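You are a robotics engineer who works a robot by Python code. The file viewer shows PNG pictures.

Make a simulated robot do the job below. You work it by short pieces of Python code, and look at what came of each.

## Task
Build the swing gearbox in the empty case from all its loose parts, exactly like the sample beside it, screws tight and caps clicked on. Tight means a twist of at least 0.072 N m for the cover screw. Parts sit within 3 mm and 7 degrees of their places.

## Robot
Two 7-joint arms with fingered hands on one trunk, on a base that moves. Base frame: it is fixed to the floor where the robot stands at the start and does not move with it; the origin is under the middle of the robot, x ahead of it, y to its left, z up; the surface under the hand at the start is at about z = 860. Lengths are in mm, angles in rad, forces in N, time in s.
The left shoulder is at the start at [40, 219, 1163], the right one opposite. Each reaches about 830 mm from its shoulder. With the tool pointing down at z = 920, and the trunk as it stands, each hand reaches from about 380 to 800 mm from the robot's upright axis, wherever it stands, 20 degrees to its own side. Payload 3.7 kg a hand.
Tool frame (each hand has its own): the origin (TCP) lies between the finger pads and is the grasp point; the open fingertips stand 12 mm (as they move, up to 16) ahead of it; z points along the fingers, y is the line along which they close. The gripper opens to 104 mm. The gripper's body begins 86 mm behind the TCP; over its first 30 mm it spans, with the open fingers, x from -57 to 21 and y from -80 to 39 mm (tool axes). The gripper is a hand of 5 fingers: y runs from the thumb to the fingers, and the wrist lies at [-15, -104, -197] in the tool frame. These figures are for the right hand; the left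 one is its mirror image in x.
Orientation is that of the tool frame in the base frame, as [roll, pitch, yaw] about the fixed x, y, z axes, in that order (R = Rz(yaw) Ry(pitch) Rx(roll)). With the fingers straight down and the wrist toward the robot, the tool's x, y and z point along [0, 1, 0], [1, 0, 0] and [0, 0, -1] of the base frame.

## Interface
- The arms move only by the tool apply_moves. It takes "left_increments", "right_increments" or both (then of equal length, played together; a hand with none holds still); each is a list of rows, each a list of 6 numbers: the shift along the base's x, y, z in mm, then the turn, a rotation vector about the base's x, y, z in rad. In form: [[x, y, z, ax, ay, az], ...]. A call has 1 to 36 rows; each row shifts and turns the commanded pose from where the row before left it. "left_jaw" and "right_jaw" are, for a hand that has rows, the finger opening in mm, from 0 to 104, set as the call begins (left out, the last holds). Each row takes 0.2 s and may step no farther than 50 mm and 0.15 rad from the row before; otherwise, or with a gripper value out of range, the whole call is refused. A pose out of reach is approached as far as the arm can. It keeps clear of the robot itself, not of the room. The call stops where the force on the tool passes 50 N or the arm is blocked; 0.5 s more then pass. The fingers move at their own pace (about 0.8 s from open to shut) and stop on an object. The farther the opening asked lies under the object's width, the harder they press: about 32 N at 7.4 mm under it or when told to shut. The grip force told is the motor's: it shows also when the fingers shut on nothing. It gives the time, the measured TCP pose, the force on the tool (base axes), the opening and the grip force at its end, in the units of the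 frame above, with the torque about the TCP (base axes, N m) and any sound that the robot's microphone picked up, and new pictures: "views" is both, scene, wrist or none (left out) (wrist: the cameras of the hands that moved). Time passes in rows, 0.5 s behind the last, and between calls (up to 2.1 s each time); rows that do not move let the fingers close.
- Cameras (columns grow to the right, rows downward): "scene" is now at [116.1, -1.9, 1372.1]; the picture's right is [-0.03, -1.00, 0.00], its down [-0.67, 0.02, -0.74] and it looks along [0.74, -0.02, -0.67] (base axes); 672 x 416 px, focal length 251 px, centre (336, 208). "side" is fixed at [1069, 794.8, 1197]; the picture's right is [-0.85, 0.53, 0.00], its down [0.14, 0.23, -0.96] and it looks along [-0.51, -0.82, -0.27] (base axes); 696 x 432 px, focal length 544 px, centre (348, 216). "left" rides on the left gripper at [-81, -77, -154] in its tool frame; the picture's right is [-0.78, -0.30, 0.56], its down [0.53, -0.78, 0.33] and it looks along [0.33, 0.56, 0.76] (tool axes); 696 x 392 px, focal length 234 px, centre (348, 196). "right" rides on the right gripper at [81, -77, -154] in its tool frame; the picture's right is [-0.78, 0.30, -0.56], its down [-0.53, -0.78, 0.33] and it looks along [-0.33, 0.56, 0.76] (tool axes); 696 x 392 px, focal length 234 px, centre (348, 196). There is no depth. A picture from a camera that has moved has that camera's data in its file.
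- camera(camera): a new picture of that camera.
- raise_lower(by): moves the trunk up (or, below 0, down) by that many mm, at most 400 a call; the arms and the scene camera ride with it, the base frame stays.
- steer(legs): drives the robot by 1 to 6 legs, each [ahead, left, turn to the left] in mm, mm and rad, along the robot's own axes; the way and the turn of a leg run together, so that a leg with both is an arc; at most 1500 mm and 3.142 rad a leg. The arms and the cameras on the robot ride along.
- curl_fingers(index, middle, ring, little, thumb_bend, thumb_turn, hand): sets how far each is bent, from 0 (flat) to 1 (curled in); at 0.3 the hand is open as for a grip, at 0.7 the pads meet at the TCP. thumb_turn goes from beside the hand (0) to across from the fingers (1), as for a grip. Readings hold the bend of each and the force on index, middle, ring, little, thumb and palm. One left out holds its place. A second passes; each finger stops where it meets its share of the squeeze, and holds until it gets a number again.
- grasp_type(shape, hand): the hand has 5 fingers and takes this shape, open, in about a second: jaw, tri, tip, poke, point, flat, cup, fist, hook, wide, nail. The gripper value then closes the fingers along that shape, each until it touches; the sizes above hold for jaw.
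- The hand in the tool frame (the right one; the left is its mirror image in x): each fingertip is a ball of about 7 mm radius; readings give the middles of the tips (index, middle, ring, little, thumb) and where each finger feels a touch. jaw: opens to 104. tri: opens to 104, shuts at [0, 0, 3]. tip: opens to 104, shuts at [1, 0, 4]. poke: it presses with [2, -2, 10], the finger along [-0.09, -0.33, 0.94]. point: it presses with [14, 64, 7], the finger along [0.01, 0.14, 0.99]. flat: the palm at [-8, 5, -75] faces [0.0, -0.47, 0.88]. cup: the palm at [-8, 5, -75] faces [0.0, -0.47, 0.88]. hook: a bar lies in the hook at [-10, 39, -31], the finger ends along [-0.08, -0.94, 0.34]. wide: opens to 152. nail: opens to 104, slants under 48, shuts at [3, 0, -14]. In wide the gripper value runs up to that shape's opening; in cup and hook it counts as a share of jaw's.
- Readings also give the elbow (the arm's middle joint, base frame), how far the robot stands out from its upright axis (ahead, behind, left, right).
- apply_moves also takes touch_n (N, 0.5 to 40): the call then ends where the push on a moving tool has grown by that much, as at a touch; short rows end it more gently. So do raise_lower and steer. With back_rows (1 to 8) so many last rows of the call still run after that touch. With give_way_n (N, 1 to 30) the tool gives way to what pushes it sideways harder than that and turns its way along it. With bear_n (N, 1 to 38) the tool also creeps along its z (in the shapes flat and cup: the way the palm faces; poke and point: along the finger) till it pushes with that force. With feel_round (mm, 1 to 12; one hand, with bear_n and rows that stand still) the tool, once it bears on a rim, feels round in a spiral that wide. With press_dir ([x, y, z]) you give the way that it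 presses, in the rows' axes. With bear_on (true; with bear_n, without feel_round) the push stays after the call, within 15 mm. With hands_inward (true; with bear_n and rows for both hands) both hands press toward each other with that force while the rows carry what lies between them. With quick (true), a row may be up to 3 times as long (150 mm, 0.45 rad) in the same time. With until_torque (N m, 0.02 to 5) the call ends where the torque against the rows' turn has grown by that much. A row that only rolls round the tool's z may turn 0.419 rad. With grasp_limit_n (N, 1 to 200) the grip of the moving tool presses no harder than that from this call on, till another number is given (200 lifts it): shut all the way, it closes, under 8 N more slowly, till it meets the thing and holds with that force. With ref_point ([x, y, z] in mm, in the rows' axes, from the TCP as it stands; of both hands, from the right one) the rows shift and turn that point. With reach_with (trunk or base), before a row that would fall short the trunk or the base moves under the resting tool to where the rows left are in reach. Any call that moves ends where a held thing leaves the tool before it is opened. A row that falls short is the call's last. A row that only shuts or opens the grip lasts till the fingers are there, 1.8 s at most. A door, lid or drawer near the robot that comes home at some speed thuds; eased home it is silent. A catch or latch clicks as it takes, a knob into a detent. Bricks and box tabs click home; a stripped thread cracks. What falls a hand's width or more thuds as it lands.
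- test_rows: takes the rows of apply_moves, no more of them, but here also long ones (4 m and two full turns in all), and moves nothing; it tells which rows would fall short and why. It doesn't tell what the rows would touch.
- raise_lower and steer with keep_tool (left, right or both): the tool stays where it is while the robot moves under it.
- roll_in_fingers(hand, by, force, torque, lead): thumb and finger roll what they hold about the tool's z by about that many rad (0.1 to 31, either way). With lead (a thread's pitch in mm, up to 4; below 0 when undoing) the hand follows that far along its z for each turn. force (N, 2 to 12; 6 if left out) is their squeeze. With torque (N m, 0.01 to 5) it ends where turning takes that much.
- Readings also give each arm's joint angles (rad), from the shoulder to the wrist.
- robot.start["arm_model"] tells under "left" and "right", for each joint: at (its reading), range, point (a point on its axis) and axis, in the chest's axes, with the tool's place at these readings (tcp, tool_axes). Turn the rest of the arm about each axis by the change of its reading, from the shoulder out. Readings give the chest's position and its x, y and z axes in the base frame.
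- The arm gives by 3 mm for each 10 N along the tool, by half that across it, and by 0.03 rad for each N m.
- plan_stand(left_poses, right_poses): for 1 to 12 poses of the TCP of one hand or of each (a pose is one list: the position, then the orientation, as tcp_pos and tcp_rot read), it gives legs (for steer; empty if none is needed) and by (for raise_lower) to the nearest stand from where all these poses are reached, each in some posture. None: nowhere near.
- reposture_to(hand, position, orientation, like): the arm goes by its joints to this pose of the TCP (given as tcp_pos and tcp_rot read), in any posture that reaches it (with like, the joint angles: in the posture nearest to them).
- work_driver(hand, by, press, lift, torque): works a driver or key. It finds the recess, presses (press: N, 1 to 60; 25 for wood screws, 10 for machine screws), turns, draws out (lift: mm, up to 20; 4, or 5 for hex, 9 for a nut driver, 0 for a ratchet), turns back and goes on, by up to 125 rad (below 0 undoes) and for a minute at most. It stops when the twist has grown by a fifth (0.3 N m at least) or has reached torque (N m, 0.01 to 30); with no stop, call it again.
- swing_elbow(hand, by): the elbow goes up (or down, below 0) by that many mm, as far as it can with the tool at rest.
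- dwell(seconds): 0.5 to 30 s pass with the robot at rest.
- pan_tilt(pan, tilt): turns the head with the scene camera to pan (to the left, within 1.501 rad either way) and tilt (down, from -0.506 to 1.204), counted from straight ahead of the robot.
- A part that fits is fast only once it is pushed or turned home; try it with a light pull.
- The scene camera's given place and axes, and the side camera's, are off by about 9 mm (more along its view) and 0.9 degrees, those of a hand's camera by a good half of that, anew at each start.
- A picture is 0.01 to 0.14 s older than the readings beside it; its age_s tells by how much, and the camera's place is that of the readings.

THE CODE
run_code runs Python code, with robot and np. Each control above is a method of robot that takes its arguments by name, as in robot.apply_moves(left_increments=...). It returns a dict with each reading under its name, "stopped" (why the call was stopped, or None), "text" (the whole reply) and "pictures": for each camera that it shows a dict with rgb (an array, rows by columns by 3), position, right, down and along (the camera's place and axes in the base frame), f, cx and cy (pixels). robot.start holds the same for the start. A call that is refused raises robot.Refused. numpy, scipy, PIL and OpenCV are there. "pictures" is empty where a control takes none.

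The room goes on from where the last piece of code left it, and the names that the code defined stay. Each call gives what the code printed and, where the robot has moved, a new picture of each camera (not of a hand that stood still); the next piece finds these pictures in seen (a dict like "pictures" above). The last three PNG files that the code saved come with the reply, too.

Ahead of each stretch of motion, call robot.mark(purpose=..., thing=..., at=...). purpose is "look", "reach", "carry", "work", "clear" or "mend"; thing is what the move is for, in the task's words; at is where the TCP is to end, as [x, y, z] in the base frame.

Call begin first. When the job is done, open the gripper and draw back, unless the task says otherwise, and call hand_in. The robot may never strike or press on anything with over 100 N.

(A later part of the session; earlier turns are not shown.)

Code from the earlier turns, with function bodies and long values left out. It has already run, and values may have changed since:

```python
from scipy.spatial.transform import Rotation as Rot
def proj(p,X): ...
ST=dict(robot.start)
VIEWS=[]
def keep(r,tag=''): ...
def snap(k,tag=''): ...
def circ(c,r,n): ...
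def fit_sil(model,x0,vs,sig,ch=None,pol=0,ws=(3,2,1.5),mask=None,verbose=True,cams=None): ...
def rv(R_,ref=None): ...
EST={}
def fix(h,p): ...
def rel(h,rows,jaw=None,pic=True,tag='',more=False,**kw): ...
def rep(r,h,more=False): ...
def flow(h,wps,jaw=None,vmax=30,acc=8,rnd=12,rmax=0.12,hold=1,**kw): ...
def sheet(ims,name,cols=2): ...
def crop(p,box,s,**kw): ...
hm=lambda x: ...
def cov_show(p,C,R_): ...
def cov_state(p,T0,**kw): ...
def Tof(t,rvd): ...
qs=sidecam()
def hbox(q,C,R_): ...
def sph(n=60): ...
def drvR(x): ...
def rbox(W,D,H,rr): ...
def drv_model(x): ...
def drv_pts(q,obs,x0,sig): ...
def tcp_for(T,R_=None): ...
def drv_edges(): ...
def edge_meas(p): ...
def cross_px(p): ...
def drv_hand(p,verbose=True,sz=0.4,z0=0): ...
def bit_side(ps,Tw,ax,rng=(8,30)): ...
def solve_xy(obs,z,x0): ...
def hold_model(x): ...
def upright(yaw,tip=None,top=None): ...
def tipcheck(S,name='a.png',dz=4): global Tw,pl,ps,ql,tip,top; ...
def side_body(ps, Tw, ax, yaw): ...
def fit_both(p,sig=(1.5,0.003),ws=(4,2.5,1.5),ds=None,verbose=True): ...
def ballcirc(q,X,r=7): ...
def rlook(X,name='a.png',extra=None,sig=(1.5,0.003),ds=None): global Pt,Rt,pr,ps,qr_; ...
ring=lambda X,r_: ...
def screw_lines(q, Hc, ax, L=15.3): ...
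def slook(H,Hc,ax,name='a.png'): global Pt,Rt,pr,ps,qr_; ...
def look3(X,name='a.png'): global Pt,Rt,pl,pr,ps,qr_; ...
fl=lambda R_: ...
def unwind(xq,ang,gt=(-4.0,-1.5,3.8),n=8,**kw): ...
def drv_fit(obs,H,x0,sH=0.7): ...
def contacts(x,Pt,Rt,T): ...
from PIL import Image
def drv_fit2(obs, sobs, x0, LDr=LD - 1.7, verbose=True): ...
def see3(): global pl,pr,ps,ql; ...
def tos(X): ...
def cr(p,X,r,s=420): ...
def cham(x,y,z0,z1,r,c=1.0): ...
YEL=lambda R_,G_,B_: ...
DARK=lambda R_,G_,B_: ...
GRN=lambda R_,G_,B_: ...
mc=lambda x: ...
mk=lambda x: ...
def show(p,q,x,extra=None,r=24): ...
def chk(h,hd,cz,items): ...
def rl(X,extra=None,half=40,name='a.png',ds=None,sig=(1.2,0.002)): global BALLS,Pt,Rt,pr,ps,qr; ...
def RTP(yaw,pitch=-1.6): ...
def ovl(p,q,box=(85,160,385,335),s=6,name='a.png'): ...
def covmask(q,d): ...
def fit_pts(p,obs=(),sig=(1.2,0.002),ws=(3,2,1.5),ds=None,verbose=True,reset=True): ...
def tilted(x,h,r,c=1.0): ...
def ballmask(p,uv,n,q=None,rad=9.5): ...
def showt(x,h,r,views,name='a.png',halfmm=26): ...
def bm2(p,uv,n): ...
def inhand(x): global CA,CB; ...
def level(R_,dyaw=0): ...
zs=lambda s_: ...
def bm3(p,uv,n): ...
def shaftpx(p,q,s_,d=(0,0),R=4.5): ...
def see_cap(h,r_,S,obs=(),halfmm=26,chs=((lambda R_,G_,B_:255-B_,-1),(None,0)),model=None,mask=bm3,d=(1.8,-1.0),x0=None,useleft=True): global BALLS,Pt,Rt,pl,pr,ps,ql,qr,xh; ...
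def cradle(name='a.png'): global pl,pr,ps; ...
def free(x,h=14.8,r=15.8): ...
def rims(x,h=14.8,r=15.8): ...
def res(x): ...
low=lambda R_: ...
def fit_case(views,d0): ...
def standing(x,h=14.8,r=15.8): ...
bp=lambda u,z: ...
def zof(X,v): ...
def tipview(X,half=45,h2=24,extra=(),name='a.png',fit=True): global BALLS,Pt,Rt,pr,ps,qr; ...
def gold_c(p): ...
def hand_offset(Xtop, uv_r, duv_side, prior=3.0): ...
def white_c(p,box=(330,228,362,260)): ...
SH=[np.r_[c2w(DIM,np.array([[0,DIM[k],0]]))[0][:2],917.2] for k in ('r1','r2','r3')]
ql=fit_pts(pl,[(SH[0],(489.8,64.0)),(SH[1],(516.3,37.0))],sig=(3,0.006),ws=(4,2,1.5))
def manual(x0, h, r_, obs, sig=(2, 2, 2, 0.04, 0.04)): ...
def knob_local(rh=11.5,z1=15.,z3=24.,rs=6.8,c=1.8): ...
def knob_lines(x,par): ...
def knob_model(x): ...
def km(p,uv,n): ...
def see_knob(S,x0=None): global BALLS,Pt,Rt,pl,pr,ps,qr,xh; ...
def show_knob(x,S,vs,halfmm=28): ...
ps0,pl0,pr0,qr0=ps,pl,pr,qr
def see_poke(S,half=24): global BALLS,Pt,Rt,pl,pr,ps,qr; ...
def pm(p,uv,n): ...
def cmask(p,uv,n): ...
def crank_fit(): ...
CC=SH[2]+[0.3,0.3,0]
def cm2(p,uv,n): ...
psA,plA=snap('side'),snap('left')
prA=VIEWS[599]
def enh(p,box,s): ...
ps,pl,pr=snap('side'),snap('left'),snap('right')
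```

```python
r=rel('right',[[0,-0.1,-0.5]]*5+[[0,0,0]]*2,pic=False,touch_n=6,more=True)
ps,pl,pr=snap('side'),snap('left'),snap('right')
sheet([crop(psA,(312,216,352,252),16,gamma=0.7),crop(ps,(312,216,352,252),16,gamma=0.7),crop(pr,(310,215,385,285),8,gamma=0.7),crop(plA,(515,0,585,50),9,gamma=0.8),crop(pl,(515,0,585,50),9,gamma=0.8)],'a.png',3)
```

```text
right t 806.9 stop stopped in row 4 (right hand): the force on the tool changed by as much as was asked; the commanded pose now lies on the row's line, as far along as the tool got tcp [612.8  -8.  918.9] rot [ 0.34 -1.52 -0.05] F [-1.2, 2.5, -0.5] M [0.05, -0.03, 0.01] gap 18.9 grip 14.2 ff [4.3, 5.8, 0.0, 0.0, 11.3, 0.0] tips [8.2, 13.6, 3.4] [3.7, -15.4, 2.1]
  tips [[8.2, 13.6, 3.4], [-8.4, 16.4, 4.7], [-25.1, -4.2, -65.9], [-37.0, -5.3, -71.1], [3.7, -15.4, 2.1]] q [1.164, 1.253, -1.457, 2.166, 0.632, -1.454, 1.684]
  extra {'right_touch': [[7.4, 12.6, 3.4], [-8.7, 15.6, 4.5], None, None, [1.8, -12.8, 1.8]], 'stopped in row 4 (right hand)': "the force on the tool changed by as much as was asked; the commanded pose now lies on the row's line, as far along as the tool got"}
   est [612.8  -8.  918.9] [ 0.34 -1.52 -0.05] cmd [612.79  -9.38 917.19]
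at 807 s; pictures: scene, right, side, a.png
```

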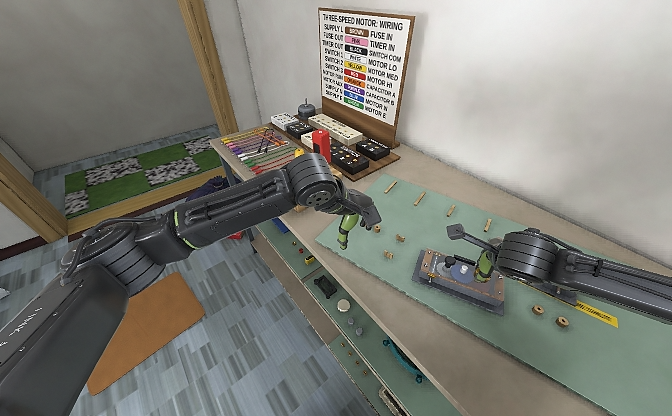

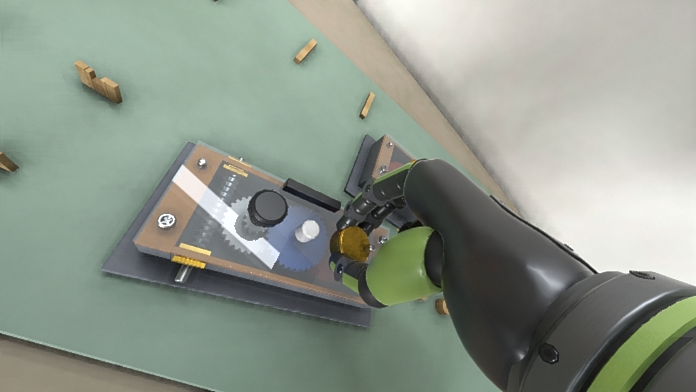

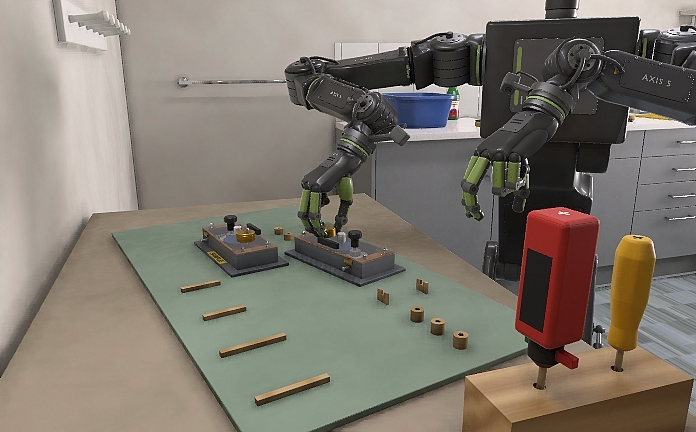

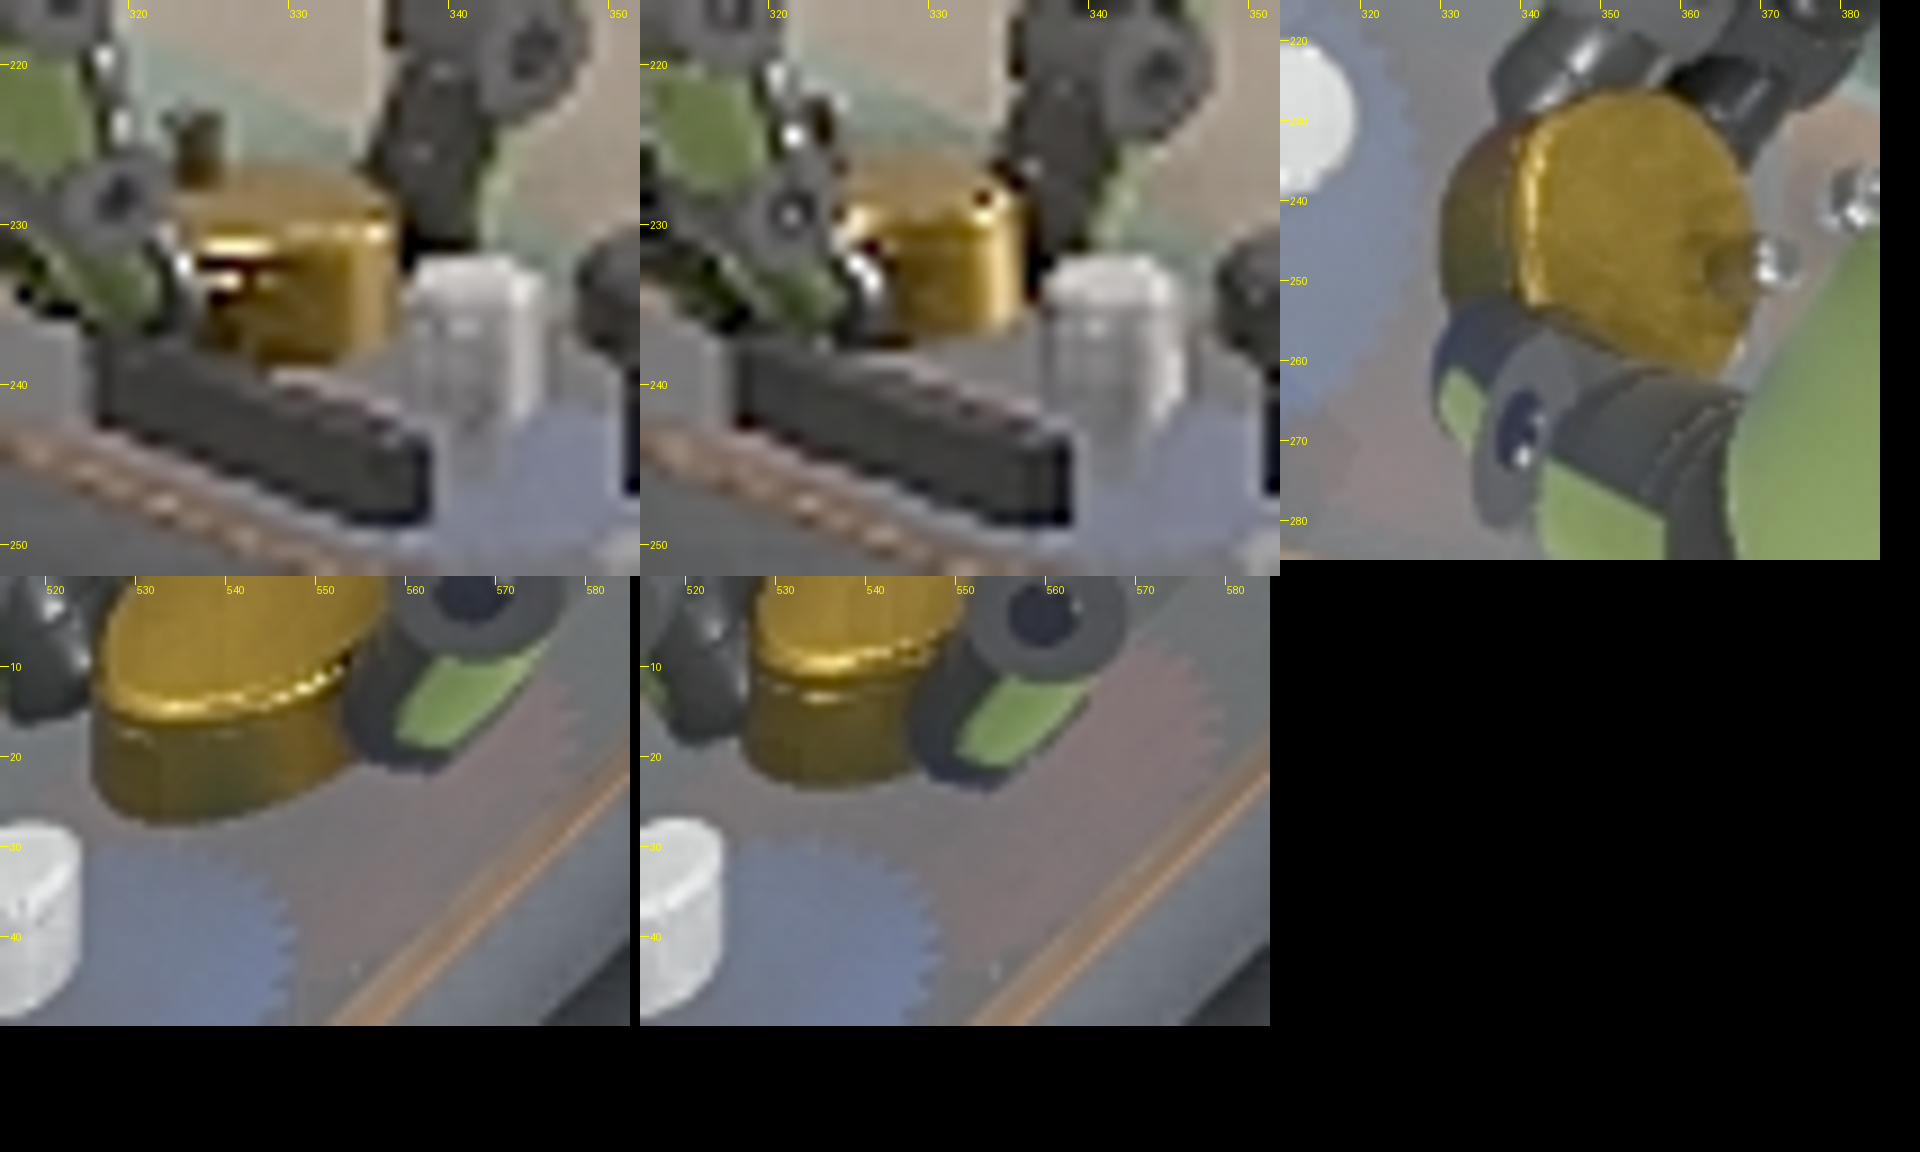

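```python
r=rel('right',[[0,0,0],[0,-0.5,0.8],[0,-0.5,1.2],[0,0,0]],jaw=40,pic=False,grasp_limit_n=5,more=True)
ps,pl,pr=snap('side'),snap('left'),snap('right')
sheet([crop(ps0,(312,216,352,252),16,gamma=0.7),crop(ps,(312,216,352,252),16,gamma=0.7),crop(pr,(310,215,385,285),8,gamma=0.7),crop(pl0,(515,0,585,50),9,gamma=0.8),crop(pl,(515,0,585,50),9,gamma=0.8),crop(prA,(310,215,385,285),8,gamma=0.7)],'a.png',3)
```

```text
right t 808.6 stop None tcp [614.   -8.9 920.9] rot [ 0.34 -1.58 -0.05] F [0.3, -1.1, 1.2] M [0.01, -0.03, 0.01] gap 40.3 grip 0.1 ff [0.0, 0.0, 0.0, 0.1, 0.0, 0.0] tips [9.0, 27.2, 3.7] [-0.1, -28.8, 2.5]
  tips [[9.0, 27.2, 3.7], [-9.5, 27.0, 3.9], [-24.4, -6.7, -54.3], [-36.6, -7.7, -62.0], [-0.1, -28.8, 2.5]] q [1.168, 1.257, -1.454, 2.169, 0.637, -1.459, 1.681]
   est [613.4   -8.95 920.9 ] [ 0.34 -1.55 -0.05] cmd [612.8  -9.  920.9]
at 809 s; pictures: scene, right, side, a.png
```

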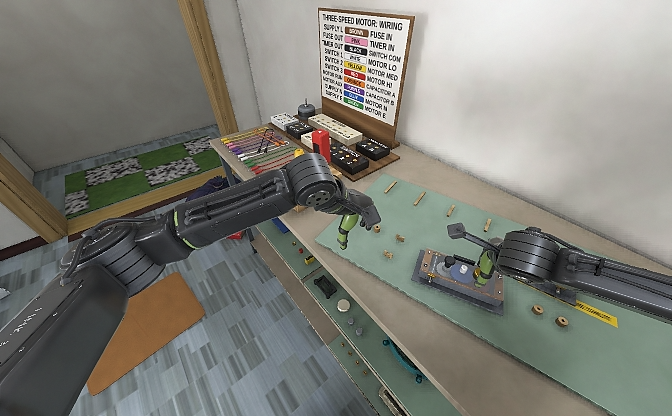

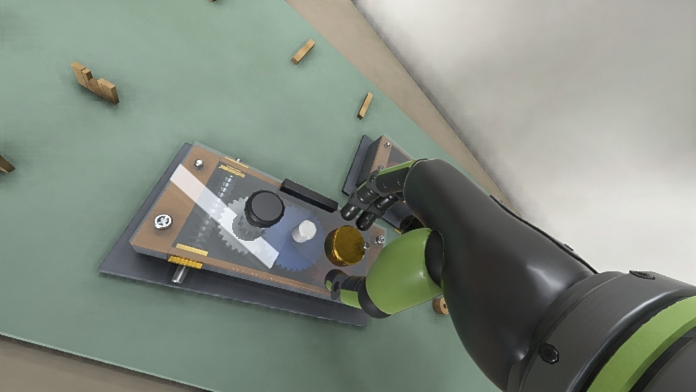

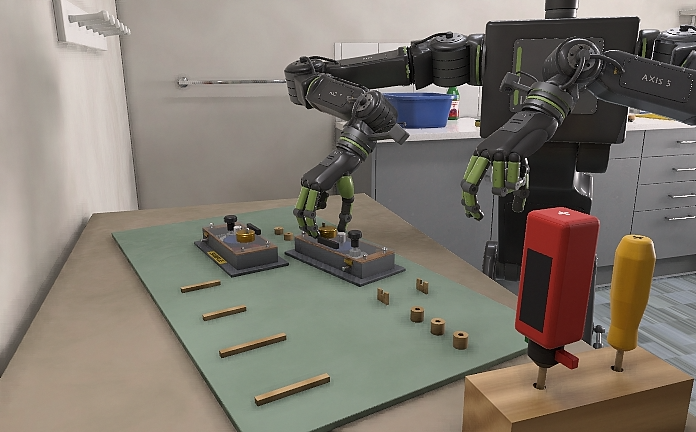

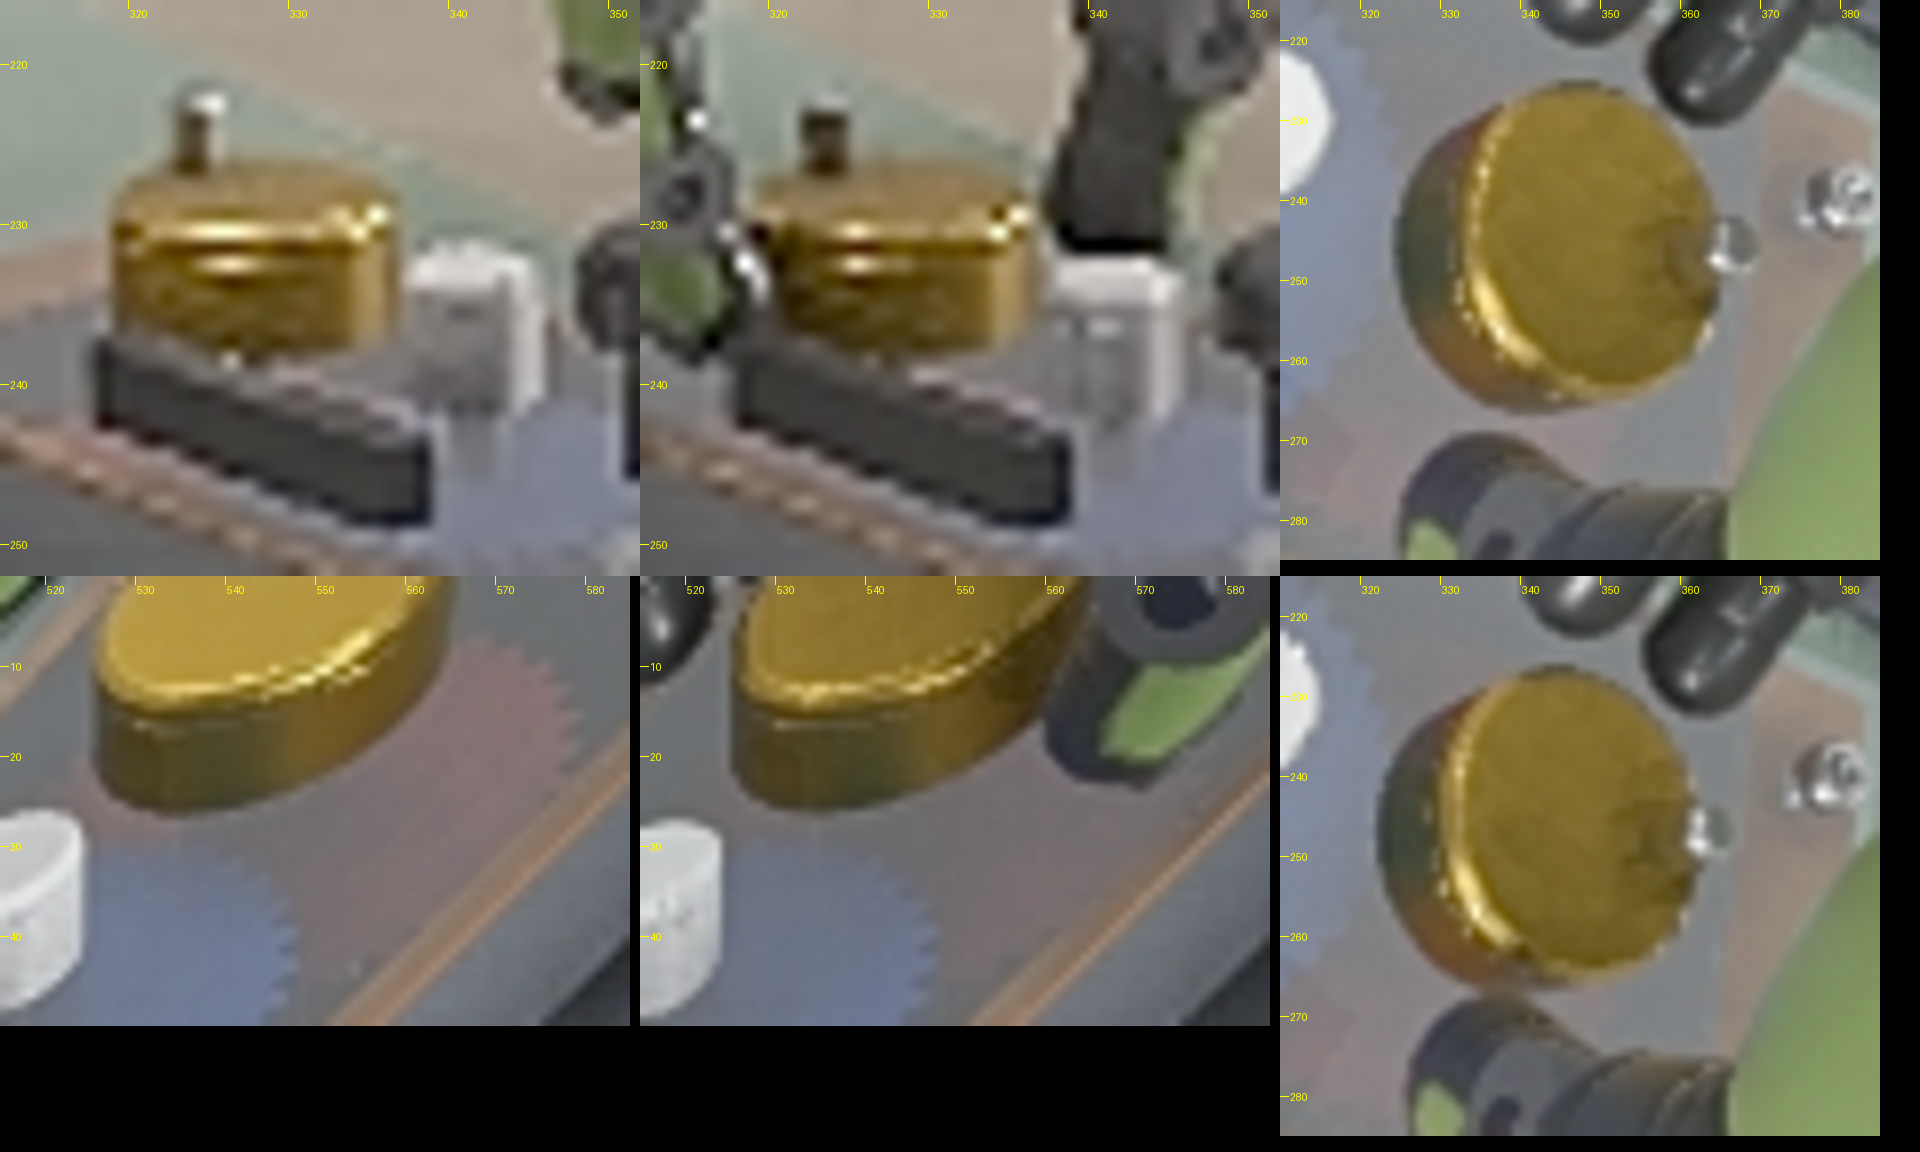

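```python
robot.mark(purpose='mend',thing='crank cap',at=[612.6,-10.5,933])
r=rel('right',[[0,0,0]]*2,jaw=0,pic=False,grasp_limit_n=6,more=True)
w=np.radians(-3.0)/3
r=rel('right',[[0,0,1.5],[0,0,2.2,0,0,w],[0,0,2.6,0,0,w],[0,0,2.6,0,0,w],[0,0,1.8],[0,0,0.8],[0,0,0]],pic=False,touch_n=4,more=True)
ps,pl,pr=snap('side'),snap('left'),snap('right')
sheet([crop(ps,(308,208,352,252),14,gamma=0.7),crop(pr,(310,215,385,285),8,gamma=0.7),crop(pl,(515,0,585,50),9,gamma=0.8)],'a.png',3)
```

```text
right t 809.9 stop None tcp [614.   -9.1 920.7] rot [ 0.23 -1.58 -0.11] F [0.5, 0.1, 1.2] M [-0.01, 0.0, 0.01] gap 23.1 grip 5.9 ff [2.6, 3.4, 0.1, 0.1, 5.8, 0.1] tips [9.2, 17.7, 4.7] [-0.4, -22.3, 2.8]
  tips [[9.2, 17.7, 4.7], [-9.4, 18.0, 4.3], [-25.0, -6.7, -58.4], [-35.5, -7.9, -65.2], [-0.4, -22.3, 2.8]] q [1.168, 1.257, -1.454, 2.169, 0.635, -1.459, 1.681]
  extra {'left_mean force': [0.17, -0.07, 0.05], 'right_mean force': [0.24, -0.11, 0.1], 'right_touch': [[7.3, 14.3, 2.7], [-7.9, 13.5, 3.3], None, None, [0.2, -15.6, 1.5]]}
   est [613.7   -9.02 920.8 ] [ 0.29 -1.57 -0.08] cmd [613.4   -8.95 920.9 ]
right t 811.5 stop None tcp [613.2  -9.8 931.5] rot [ 0.01 -1.7  -2.91] F [0.6, -0.1, -1.4] M [0.01, 0.02, 0.01] gap 24.7 grip 6.3 ff [2.8, 3.1, 0.0, 0.0, 5.8, 0.0] tips [8.6, 17.9, 4.5] [-0.4, -22.3, 2.8]
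  tips [[8.6, 17.9, 4.5], [-9.4, 18.0, 4.3], [-24.9, -4.4, -66.5], [-36.9, -5.0, -70.2], [-0.4, -22.3, 2.8]] q [1.187, 1.241, -1.433, 2.173, 0.667, -1.529, 1.702]
  extra {'right_touch': [[7.1, 13.0, 1.9], [-6.7, 13.6, 3.4], None, None, [1.0, -15.8, 1.8]]}
   est [613.45  -9.41 931.9 ] [ 0.13 -1.64 -2.99] cmd [613.7   -9.02 932.3 ]
at 812 s; pictures: scene, right, side, a.png
```

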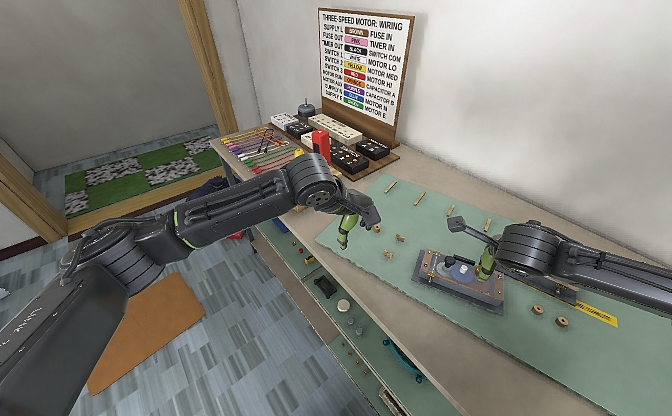

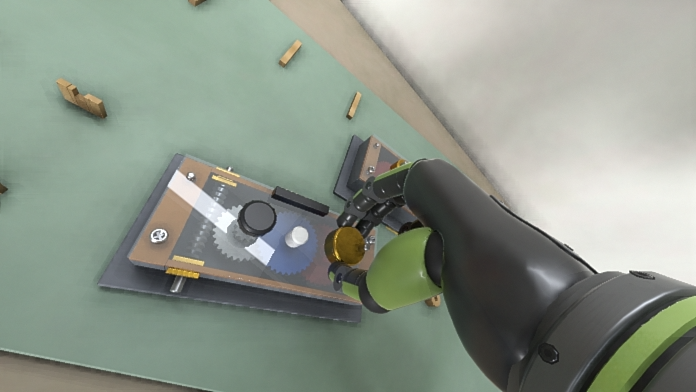

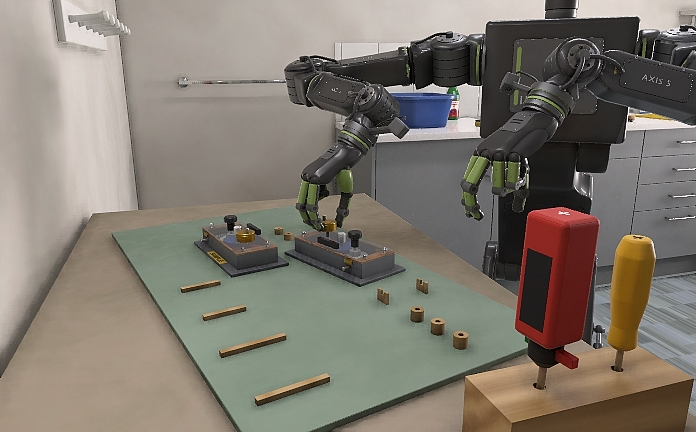

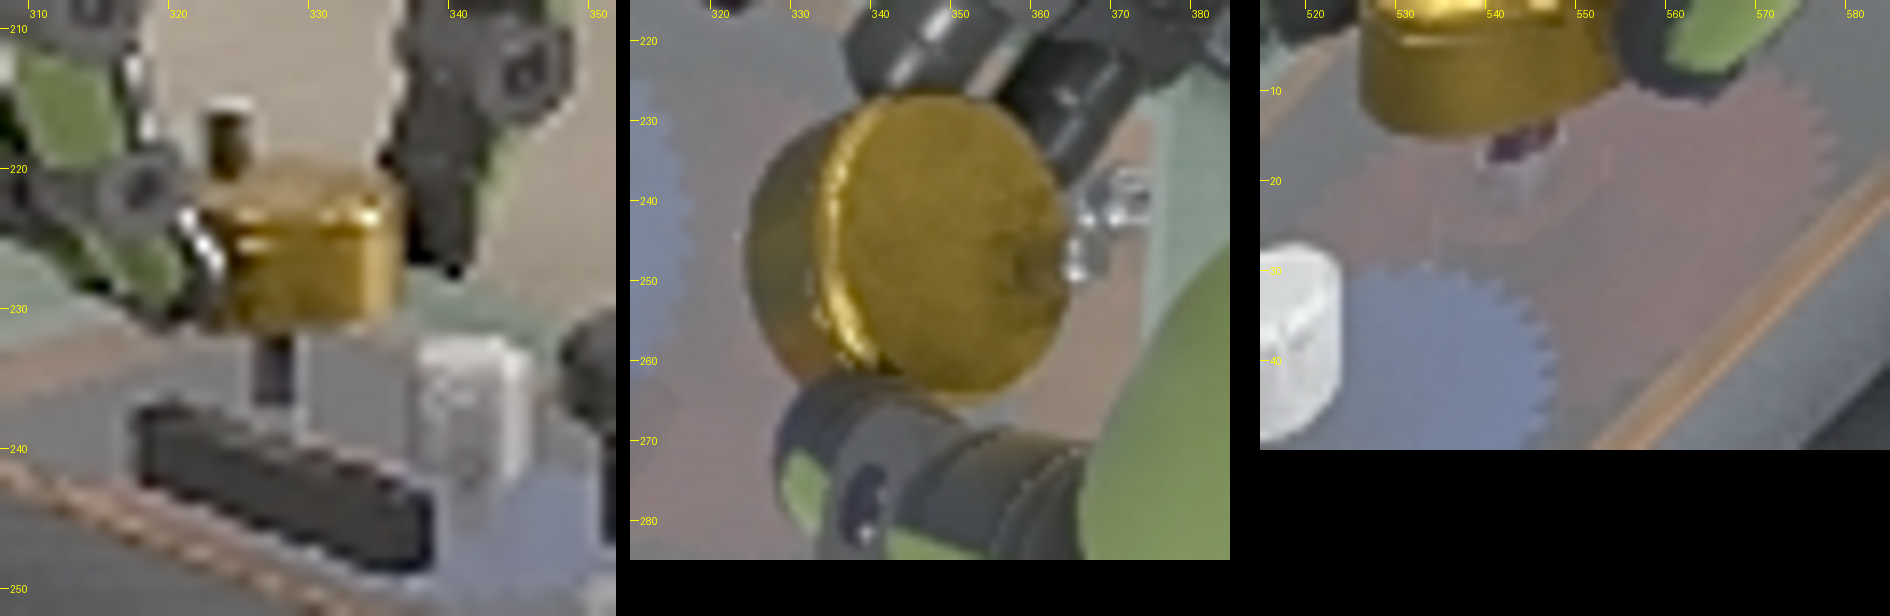

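```python
qr=fit_pts(pr,[(SH[1]+[0,0,5.7],(297.5,236.0))],sig=(2,0.004)) if False else fit_pts(pr)
fix('right',pr); Pt,Rt=EST['right']; T=np.array(ST['right_fingertips']); BALLS=[Pt+Rt@T[k] for k in (0,1,4)]
def crm(x):
    R_=Rot.from_rotvec([x[3],x[4],0]).as_matrix(); r_=15.6; c=0.9
    return np.vstack([circ([0,0,0],r_-c*0.6,72)[0],circ([0,0,c*0.6],r_,72)[0],circ([0,0,14.8-c],r_,72)[0],circ([0,0,14.8],r_-c,72)[0]])@R_.T+x[:3]
def cm3(p,uv,n):
    m=ballmask(p,uv,n,rad=8.5)
    if p['cam']=='right': m|=(np.linalg.norm(uv-[366,247],axis=1)<6)
    if p['cam']=='side': m|=((n[:,1]<-0.3)&(uv[:,0]<327))|(uv[:,0]<324)
    return m
YB=lambda R_,G_,B_:np.clip(128+(R_+G_)/2-B_,0,255)
for ch,pol in ((None,0),(YB,-1)):
    x=fit_sil(crm,np.r_[SH[2]+[0,0,3],0,0],[pr,ps,pl],[2,2,2,.05,.05],ch=ch,pol=pol,cams=[qr,qs,ql],ws=(2,1.5),mask=cm3,verbose=False); print('now',x[:3]-SH[2],np.degrees(x[3:5]))
xn=x
# the same fit on the pictures where it rested on the shaft
old=[VIEWS[i] for i in range(pr['id']-5,pr['id']-2)]; print([(v['id'],v['cam']) for v in old]); vo={v['cam']:v for v in old}; qo=fit_pts(vo['right']); Bs=BALLS; BALLS=[b+[0,0,100] for b in BALLS]
for ch,pol in ((None,0),(YB,-1)):
    x=fit_sil(crm,np.r_[SH[2]+[0,0,-8],0,0],[vo['right'],vo['side'],vo['left']],[2,2,2,.05,.05],ch=ch,pol=pol,cams=[qo,qs,ql],ws=(2,1.5),mask=lambda p,uv,n:cm3(p,uv,n)|((p['cam']=='left')&(uv[:,0]>558))|((p['cam']=='side')&(n[:,1]>0.3)&(n[:,0]<0.05)),verbose=False); print('rest',x[:3]-SH[2],np.degrees(x[3:5]))
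BALLS=Bs
Ls=[ring(SH[2],2.9),ring(SH[2]-[0,0,10.5],2.9)]
R_=Rot.from_rotvec([xn[3],xn[4],0]).as_matrix(); Ls+=[ring([0,0,0],15.2)@R_.T+xn[:3],ring([0,0,14.8],14.8)@R_.T+xn[:3],ring([0,0,0],3.2)@R_.T+xn[:3]]
sheet([crop(ps,(308,208,352,252),14,gamma=0.7,lines=[proj(qs,l) for l in Ls]),crop(pr,(310,215,385,285),8,gamma=0.7,lines=[proj(qr,l) for l in Ls]),crop(pl,(515,0,585,50),9,gamma=0.8,lines=[proj(ql,l) for l in Ls])],'a.png',3)
```

```text
view 617 n [40, 17] med 0.16 pts [] e [-0.2  -0.7   1.21] [-0.73 -0.37 -1.03]
fix right [612.73 -12.04 933.18] [-0.09 -1.67 -3.04]
now [ 0.6  -0.24  3.13] [1.42 0.17]
now [ 0.45 -0.71  2.47] [3.88 1.87]
[(612, 'side'), (613, 'left'), (614, 'right')]
view 614 n [42, 7] med 0.15 pts [] e [ 0.25 -0.2   1.02] [-0.27 -0.59 -2.45]
rest [ 0.29  0.98 -7.77] [0.59 1.  ]
rest [ 0.86  0.11 -9.12] [3.19 2.19]
at 812 s; pictures: a.png
```

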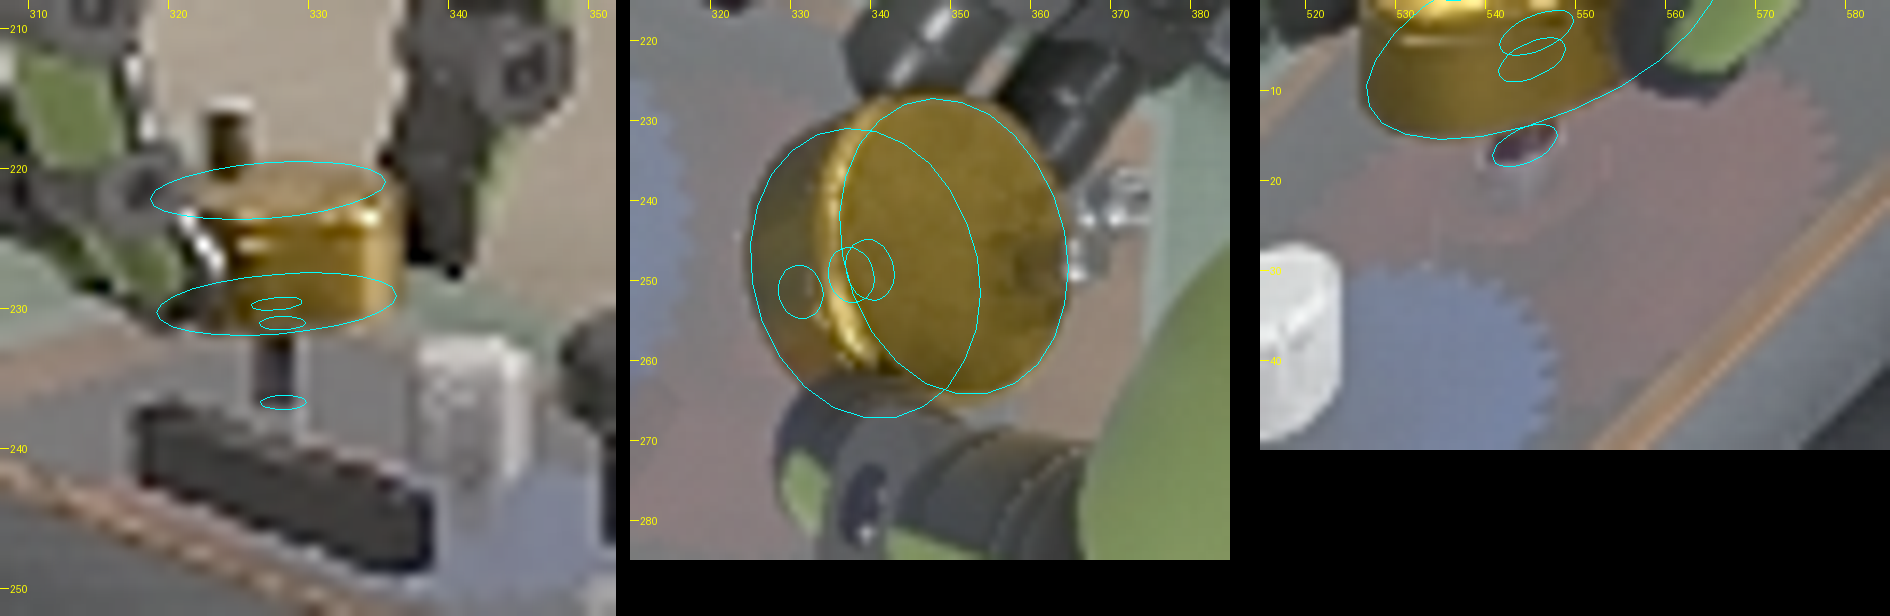

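```python
robot.mark(purpose='mend',thing='crank cap',at=[612.6,-11.2,922])
r=rel('right',[[0,0.25,-0.9]]*2+[[0,0,-1.5]]*6+[[0,0,0]],pic=False,touch_n=3,more=True)
ps,pl,pr=snap('side'),snap('left'),snap('right')
sheet([crop(ps0,(312,216,352,252),16,gamma=0.7),crop(ps,(312,216,352,252),16,gamma=0.7),crop(pr,(310,215,385,285),8,gamma=0.7),crop(pl0,(515,0,585,50),9,gamma=0.8),crop(pl,(515,0,585,50),9,gamma=0.8)],'a.png',3)
```

```text
right t 813.6 stop None tcp [613.  -10.6 921.2] rot [-0.1  -1.69 -2.91] F [0.3, 0.1, -0.2] M [0.01, 0.01, -0.03] gap 24.7 grip 6.2 ff [2.9, 3.1, 0.1, 0.0, 5.8, 0.0] tips [8.6, 17.9, 4.5] [-0.4, -22.3, 2.8]
  tips [[8.6, 17.9, 4.5], [-9.4, 18.0, 4.3], [-24.9, -4.4, -66.5], [-36.9, -5.0, -70.2], [-0.4, -22.3, 2.8]] q [1.164, 1.236, -1.443, 2.162, 0.641, -1.511, 1.717]
  extra {'right_touch': [[6.9, 13.1, 1.8], [-6.7, 13.2, 4.1], None, None, [-0.8, -16.0, 2.3]]}
   est [612.87 -11.07 921.79] [-0.1  -1.68 -2.98] cmd [612.73 -11.54 922.38]
at 814 s; pictures: scene, right, side, a.png
```

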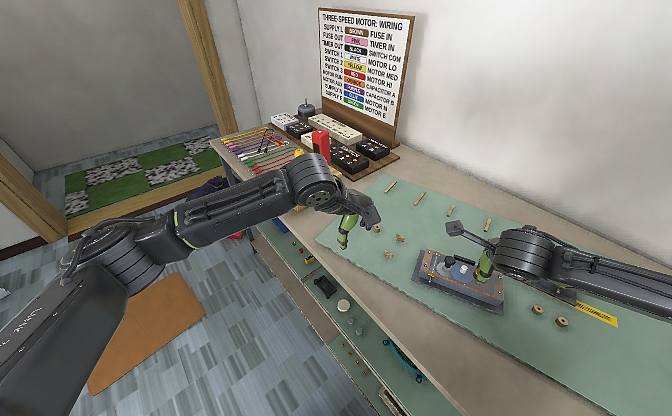

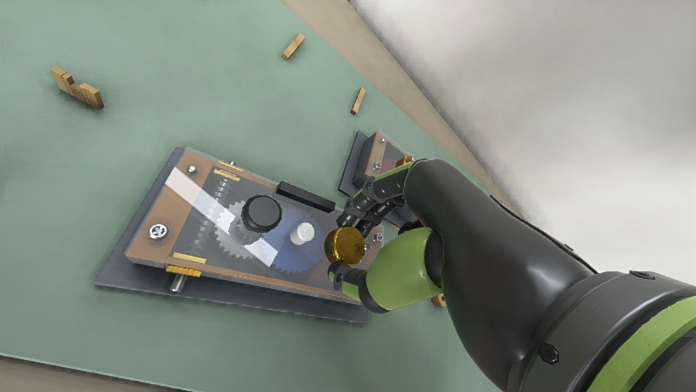

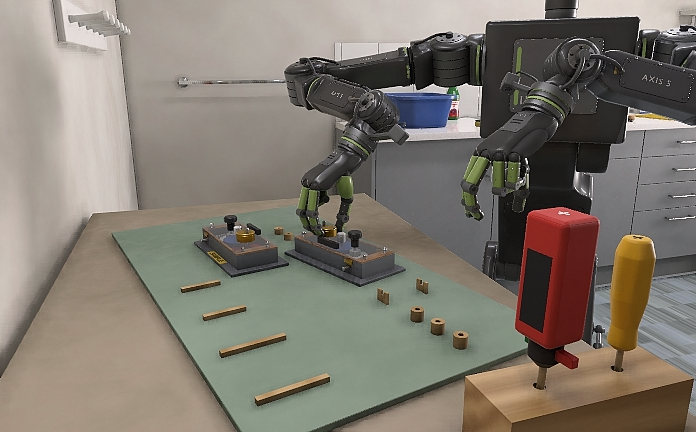

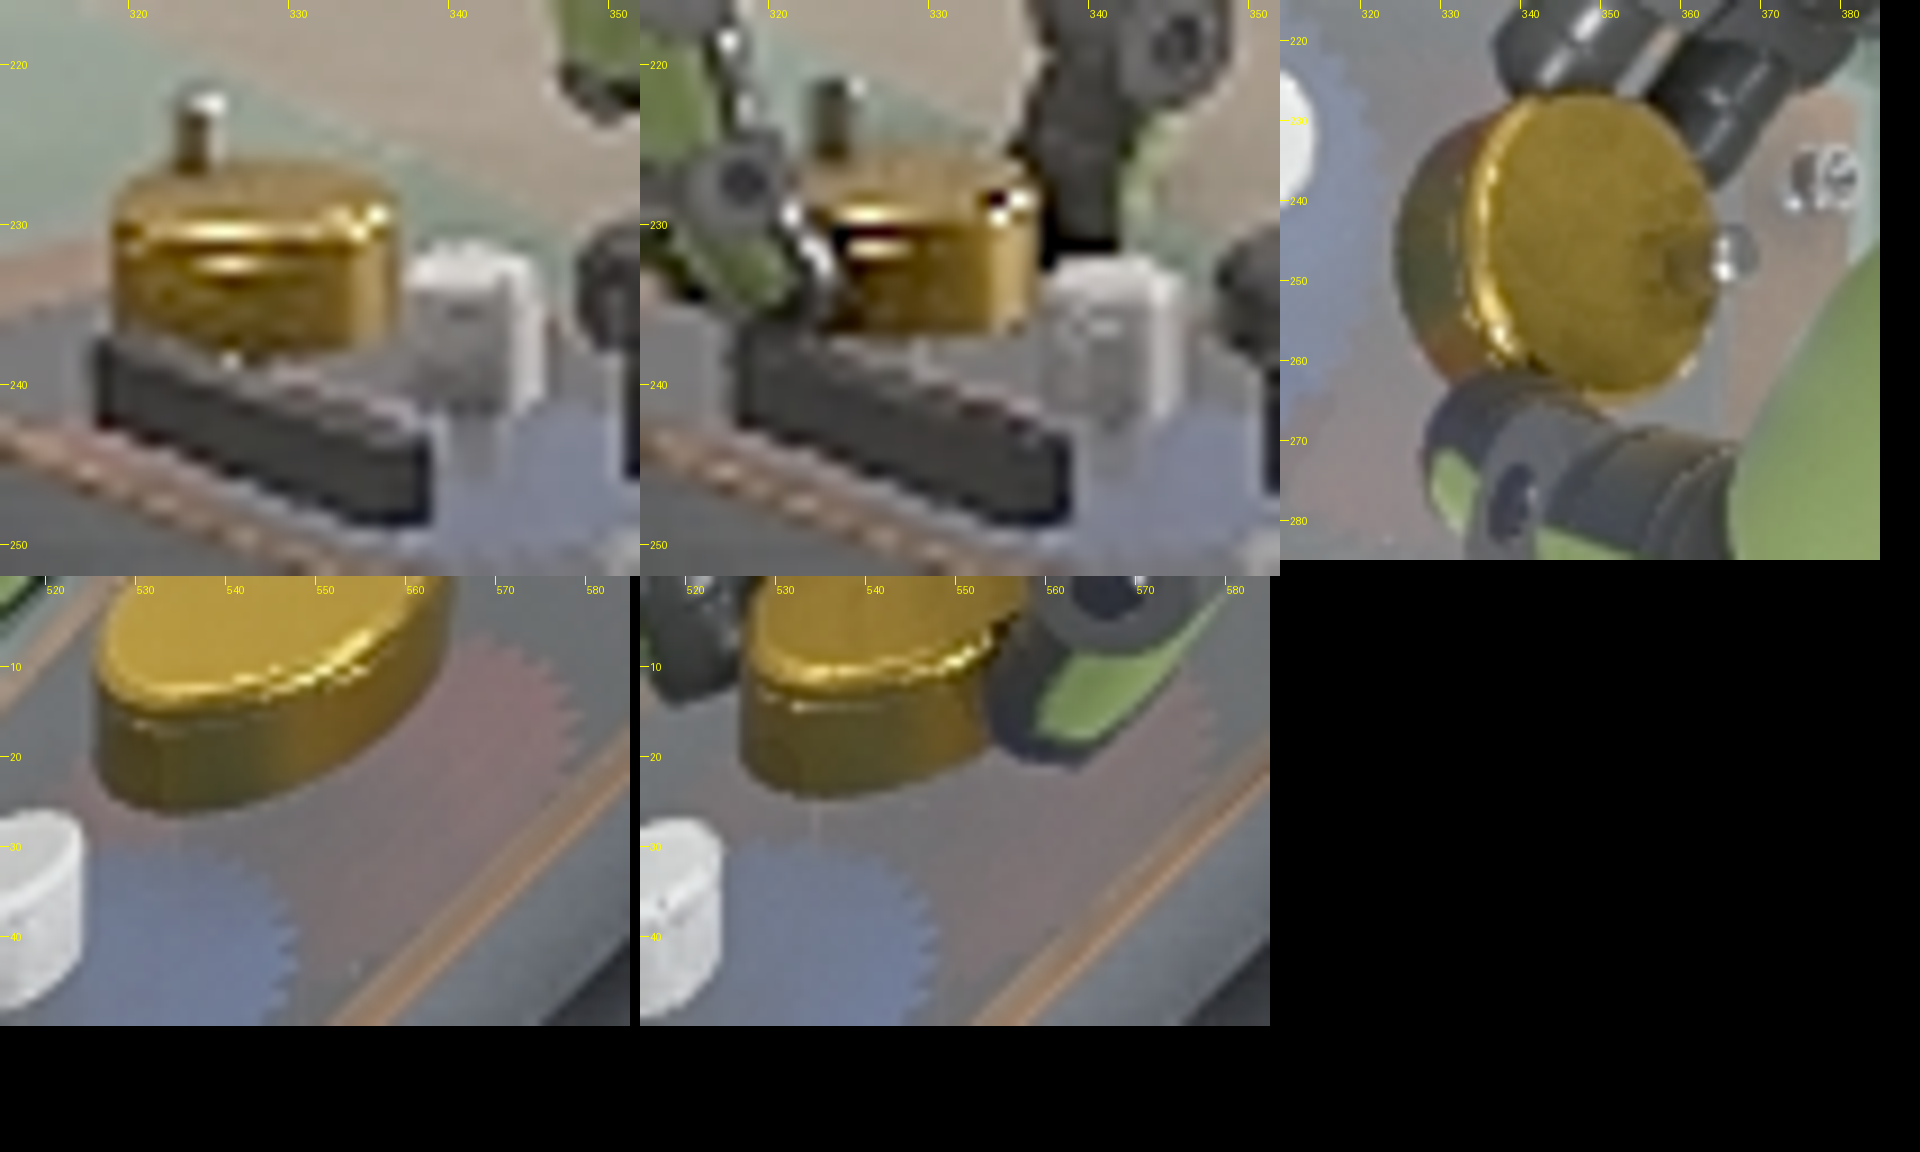

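```python
robot.mark(purpose='clear',thing='crank cap',at=[609.5,-13,957])
r=rel('right',[[0,0,-0.6],[0,0,0],[0,0,0],[0,0,0.6]],jaw=42,pic=False)
R0=RTP(4,-1.4); Rp=Rot.from_rotvec(R0[:,1]*np.radians(5.0)).as_matrix()@R0; print(rv(Rp))
PP=np.array([0.7,3.2,10.8]); G=CC+[0,0.5,7.0]-Rp@PP; print(G)
P0=EST['right'][0]
r=flow('right',[(P0+[0,0,18],None),(np.array([G[0],G[1],957.]),Rp)],vmax=12,acc=5,rnd=5,rmax=0.06,pic=False,hold=0)
robot.mark(purpose='reach',thing='crank cap',at=[float(v) for v in G])
r=robot.grasp_type(shape='poke',hand='right'); keep(r); rep(r,'right')
r=flow('right',[(G+[0,0,10.5],Rp)],vmax=5,acc=3,pic=False,hold=2,more=True)
ST['right_touch']=[PP]; see_poke(SH[2],30); crank_fit()
```

```text
right t 815.3 stop None tcp [613.9 -10.4 921.4] rot [ 0.01 -1.7  -2.91] F [-0.4, -0.6, 0.8] M [-0.02, 0.0, 0.01] gap 41.8 grip 0.0 ff [0.0, 0.1, 0.0, 0.1, 0.0, 0.0] tips [8.2, 28.6, 3.3] [-1.3, -29.1, 3.5]
   est [613.38 -10.73 921.6 ] [-0.04 -1.69 -2.94] cmd [612.87 -11.07 921.79]
[ 5.05 -1.22  4.06]
[609.14 -13.17 934.82]
rows 6
right t 817.0 stop None tcp [609.8 -11.9 956.9] rot [ 5.03 -1.16  4.3 ] F [-0.3, -0.4, -0.1] M [-0.02, 0.03, 0.03] gap 41.8 grip 0.1 ff [0.0, 0.0, 0.0, 0.0, 0.1, 0.0] tips [8.2, 28.6, 3.3] [-1.3, -29.1, 3.5]
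   est [609.47 -12.54 956.95] [ 5.04 -1.19  4.18] cmd [609.14 -13.17 957.  ]
right t 818.6 stop None tcp [609.8 -11.9 956.8] rot [ 5.03 -1.05  4.14] F [0.2, 1.1, 0.3] M [0.06, 0.0, 0.01] gap 0.0 grip 0.0 ff [0.0, 0.0, 0.0, 0.1, 0.0, 0.0] tips [1.1, 3.8, 4.0] [10.5, 0.4, -39.3]
rows 6
right t 819.9 stop None tcp [609.4 -12.7 946.1] rot [ 5.03 -1.05  4.14] F [0.4, 0.3, -0.5] M [-0.02, 0.02, 0.0] gap 0.0 grip 0.0 ff [0.0, 0.0, 0.0, 0.1, 0.0, 0.0] tips [2.0, 0.2, 3.1] [5.7, -2.9, -41.3]
  tips [[2.0, 0.2, 3.1], [-9.8, -4.4, -46.4], [-24.8, -7.3, -54.8], [-38.1, -8.6, -61.6], [5.7, -2.9, -41.3]] q [1.166, 1.367, -1.395, 2.231, 0.691, -1.333, 1.613]
  extra {'left_mean force': [-0.1, -0.01, 0.23], 'right_mean force': [-0.2, -0.23, -0.46]}
   est [609.27 -12.94 945.71] [ 5.04 -1.14  4.1 ] cmd [609.14 -13.17 945.32]
fix right [607.97 -14.45 944.14] [ 4.98 -1.21  4.13]
ball - shaft top [-4.1 -0.1 24. ] touch [array([-0.9, -0.5, 16.3])]
[-0.53  0.99 -8.33] [4.3  4.24]
[ 0.    0.27 -7.3 ] [0.68 0.63]
at 820 s; pictures: scene, right, side, a.png
```

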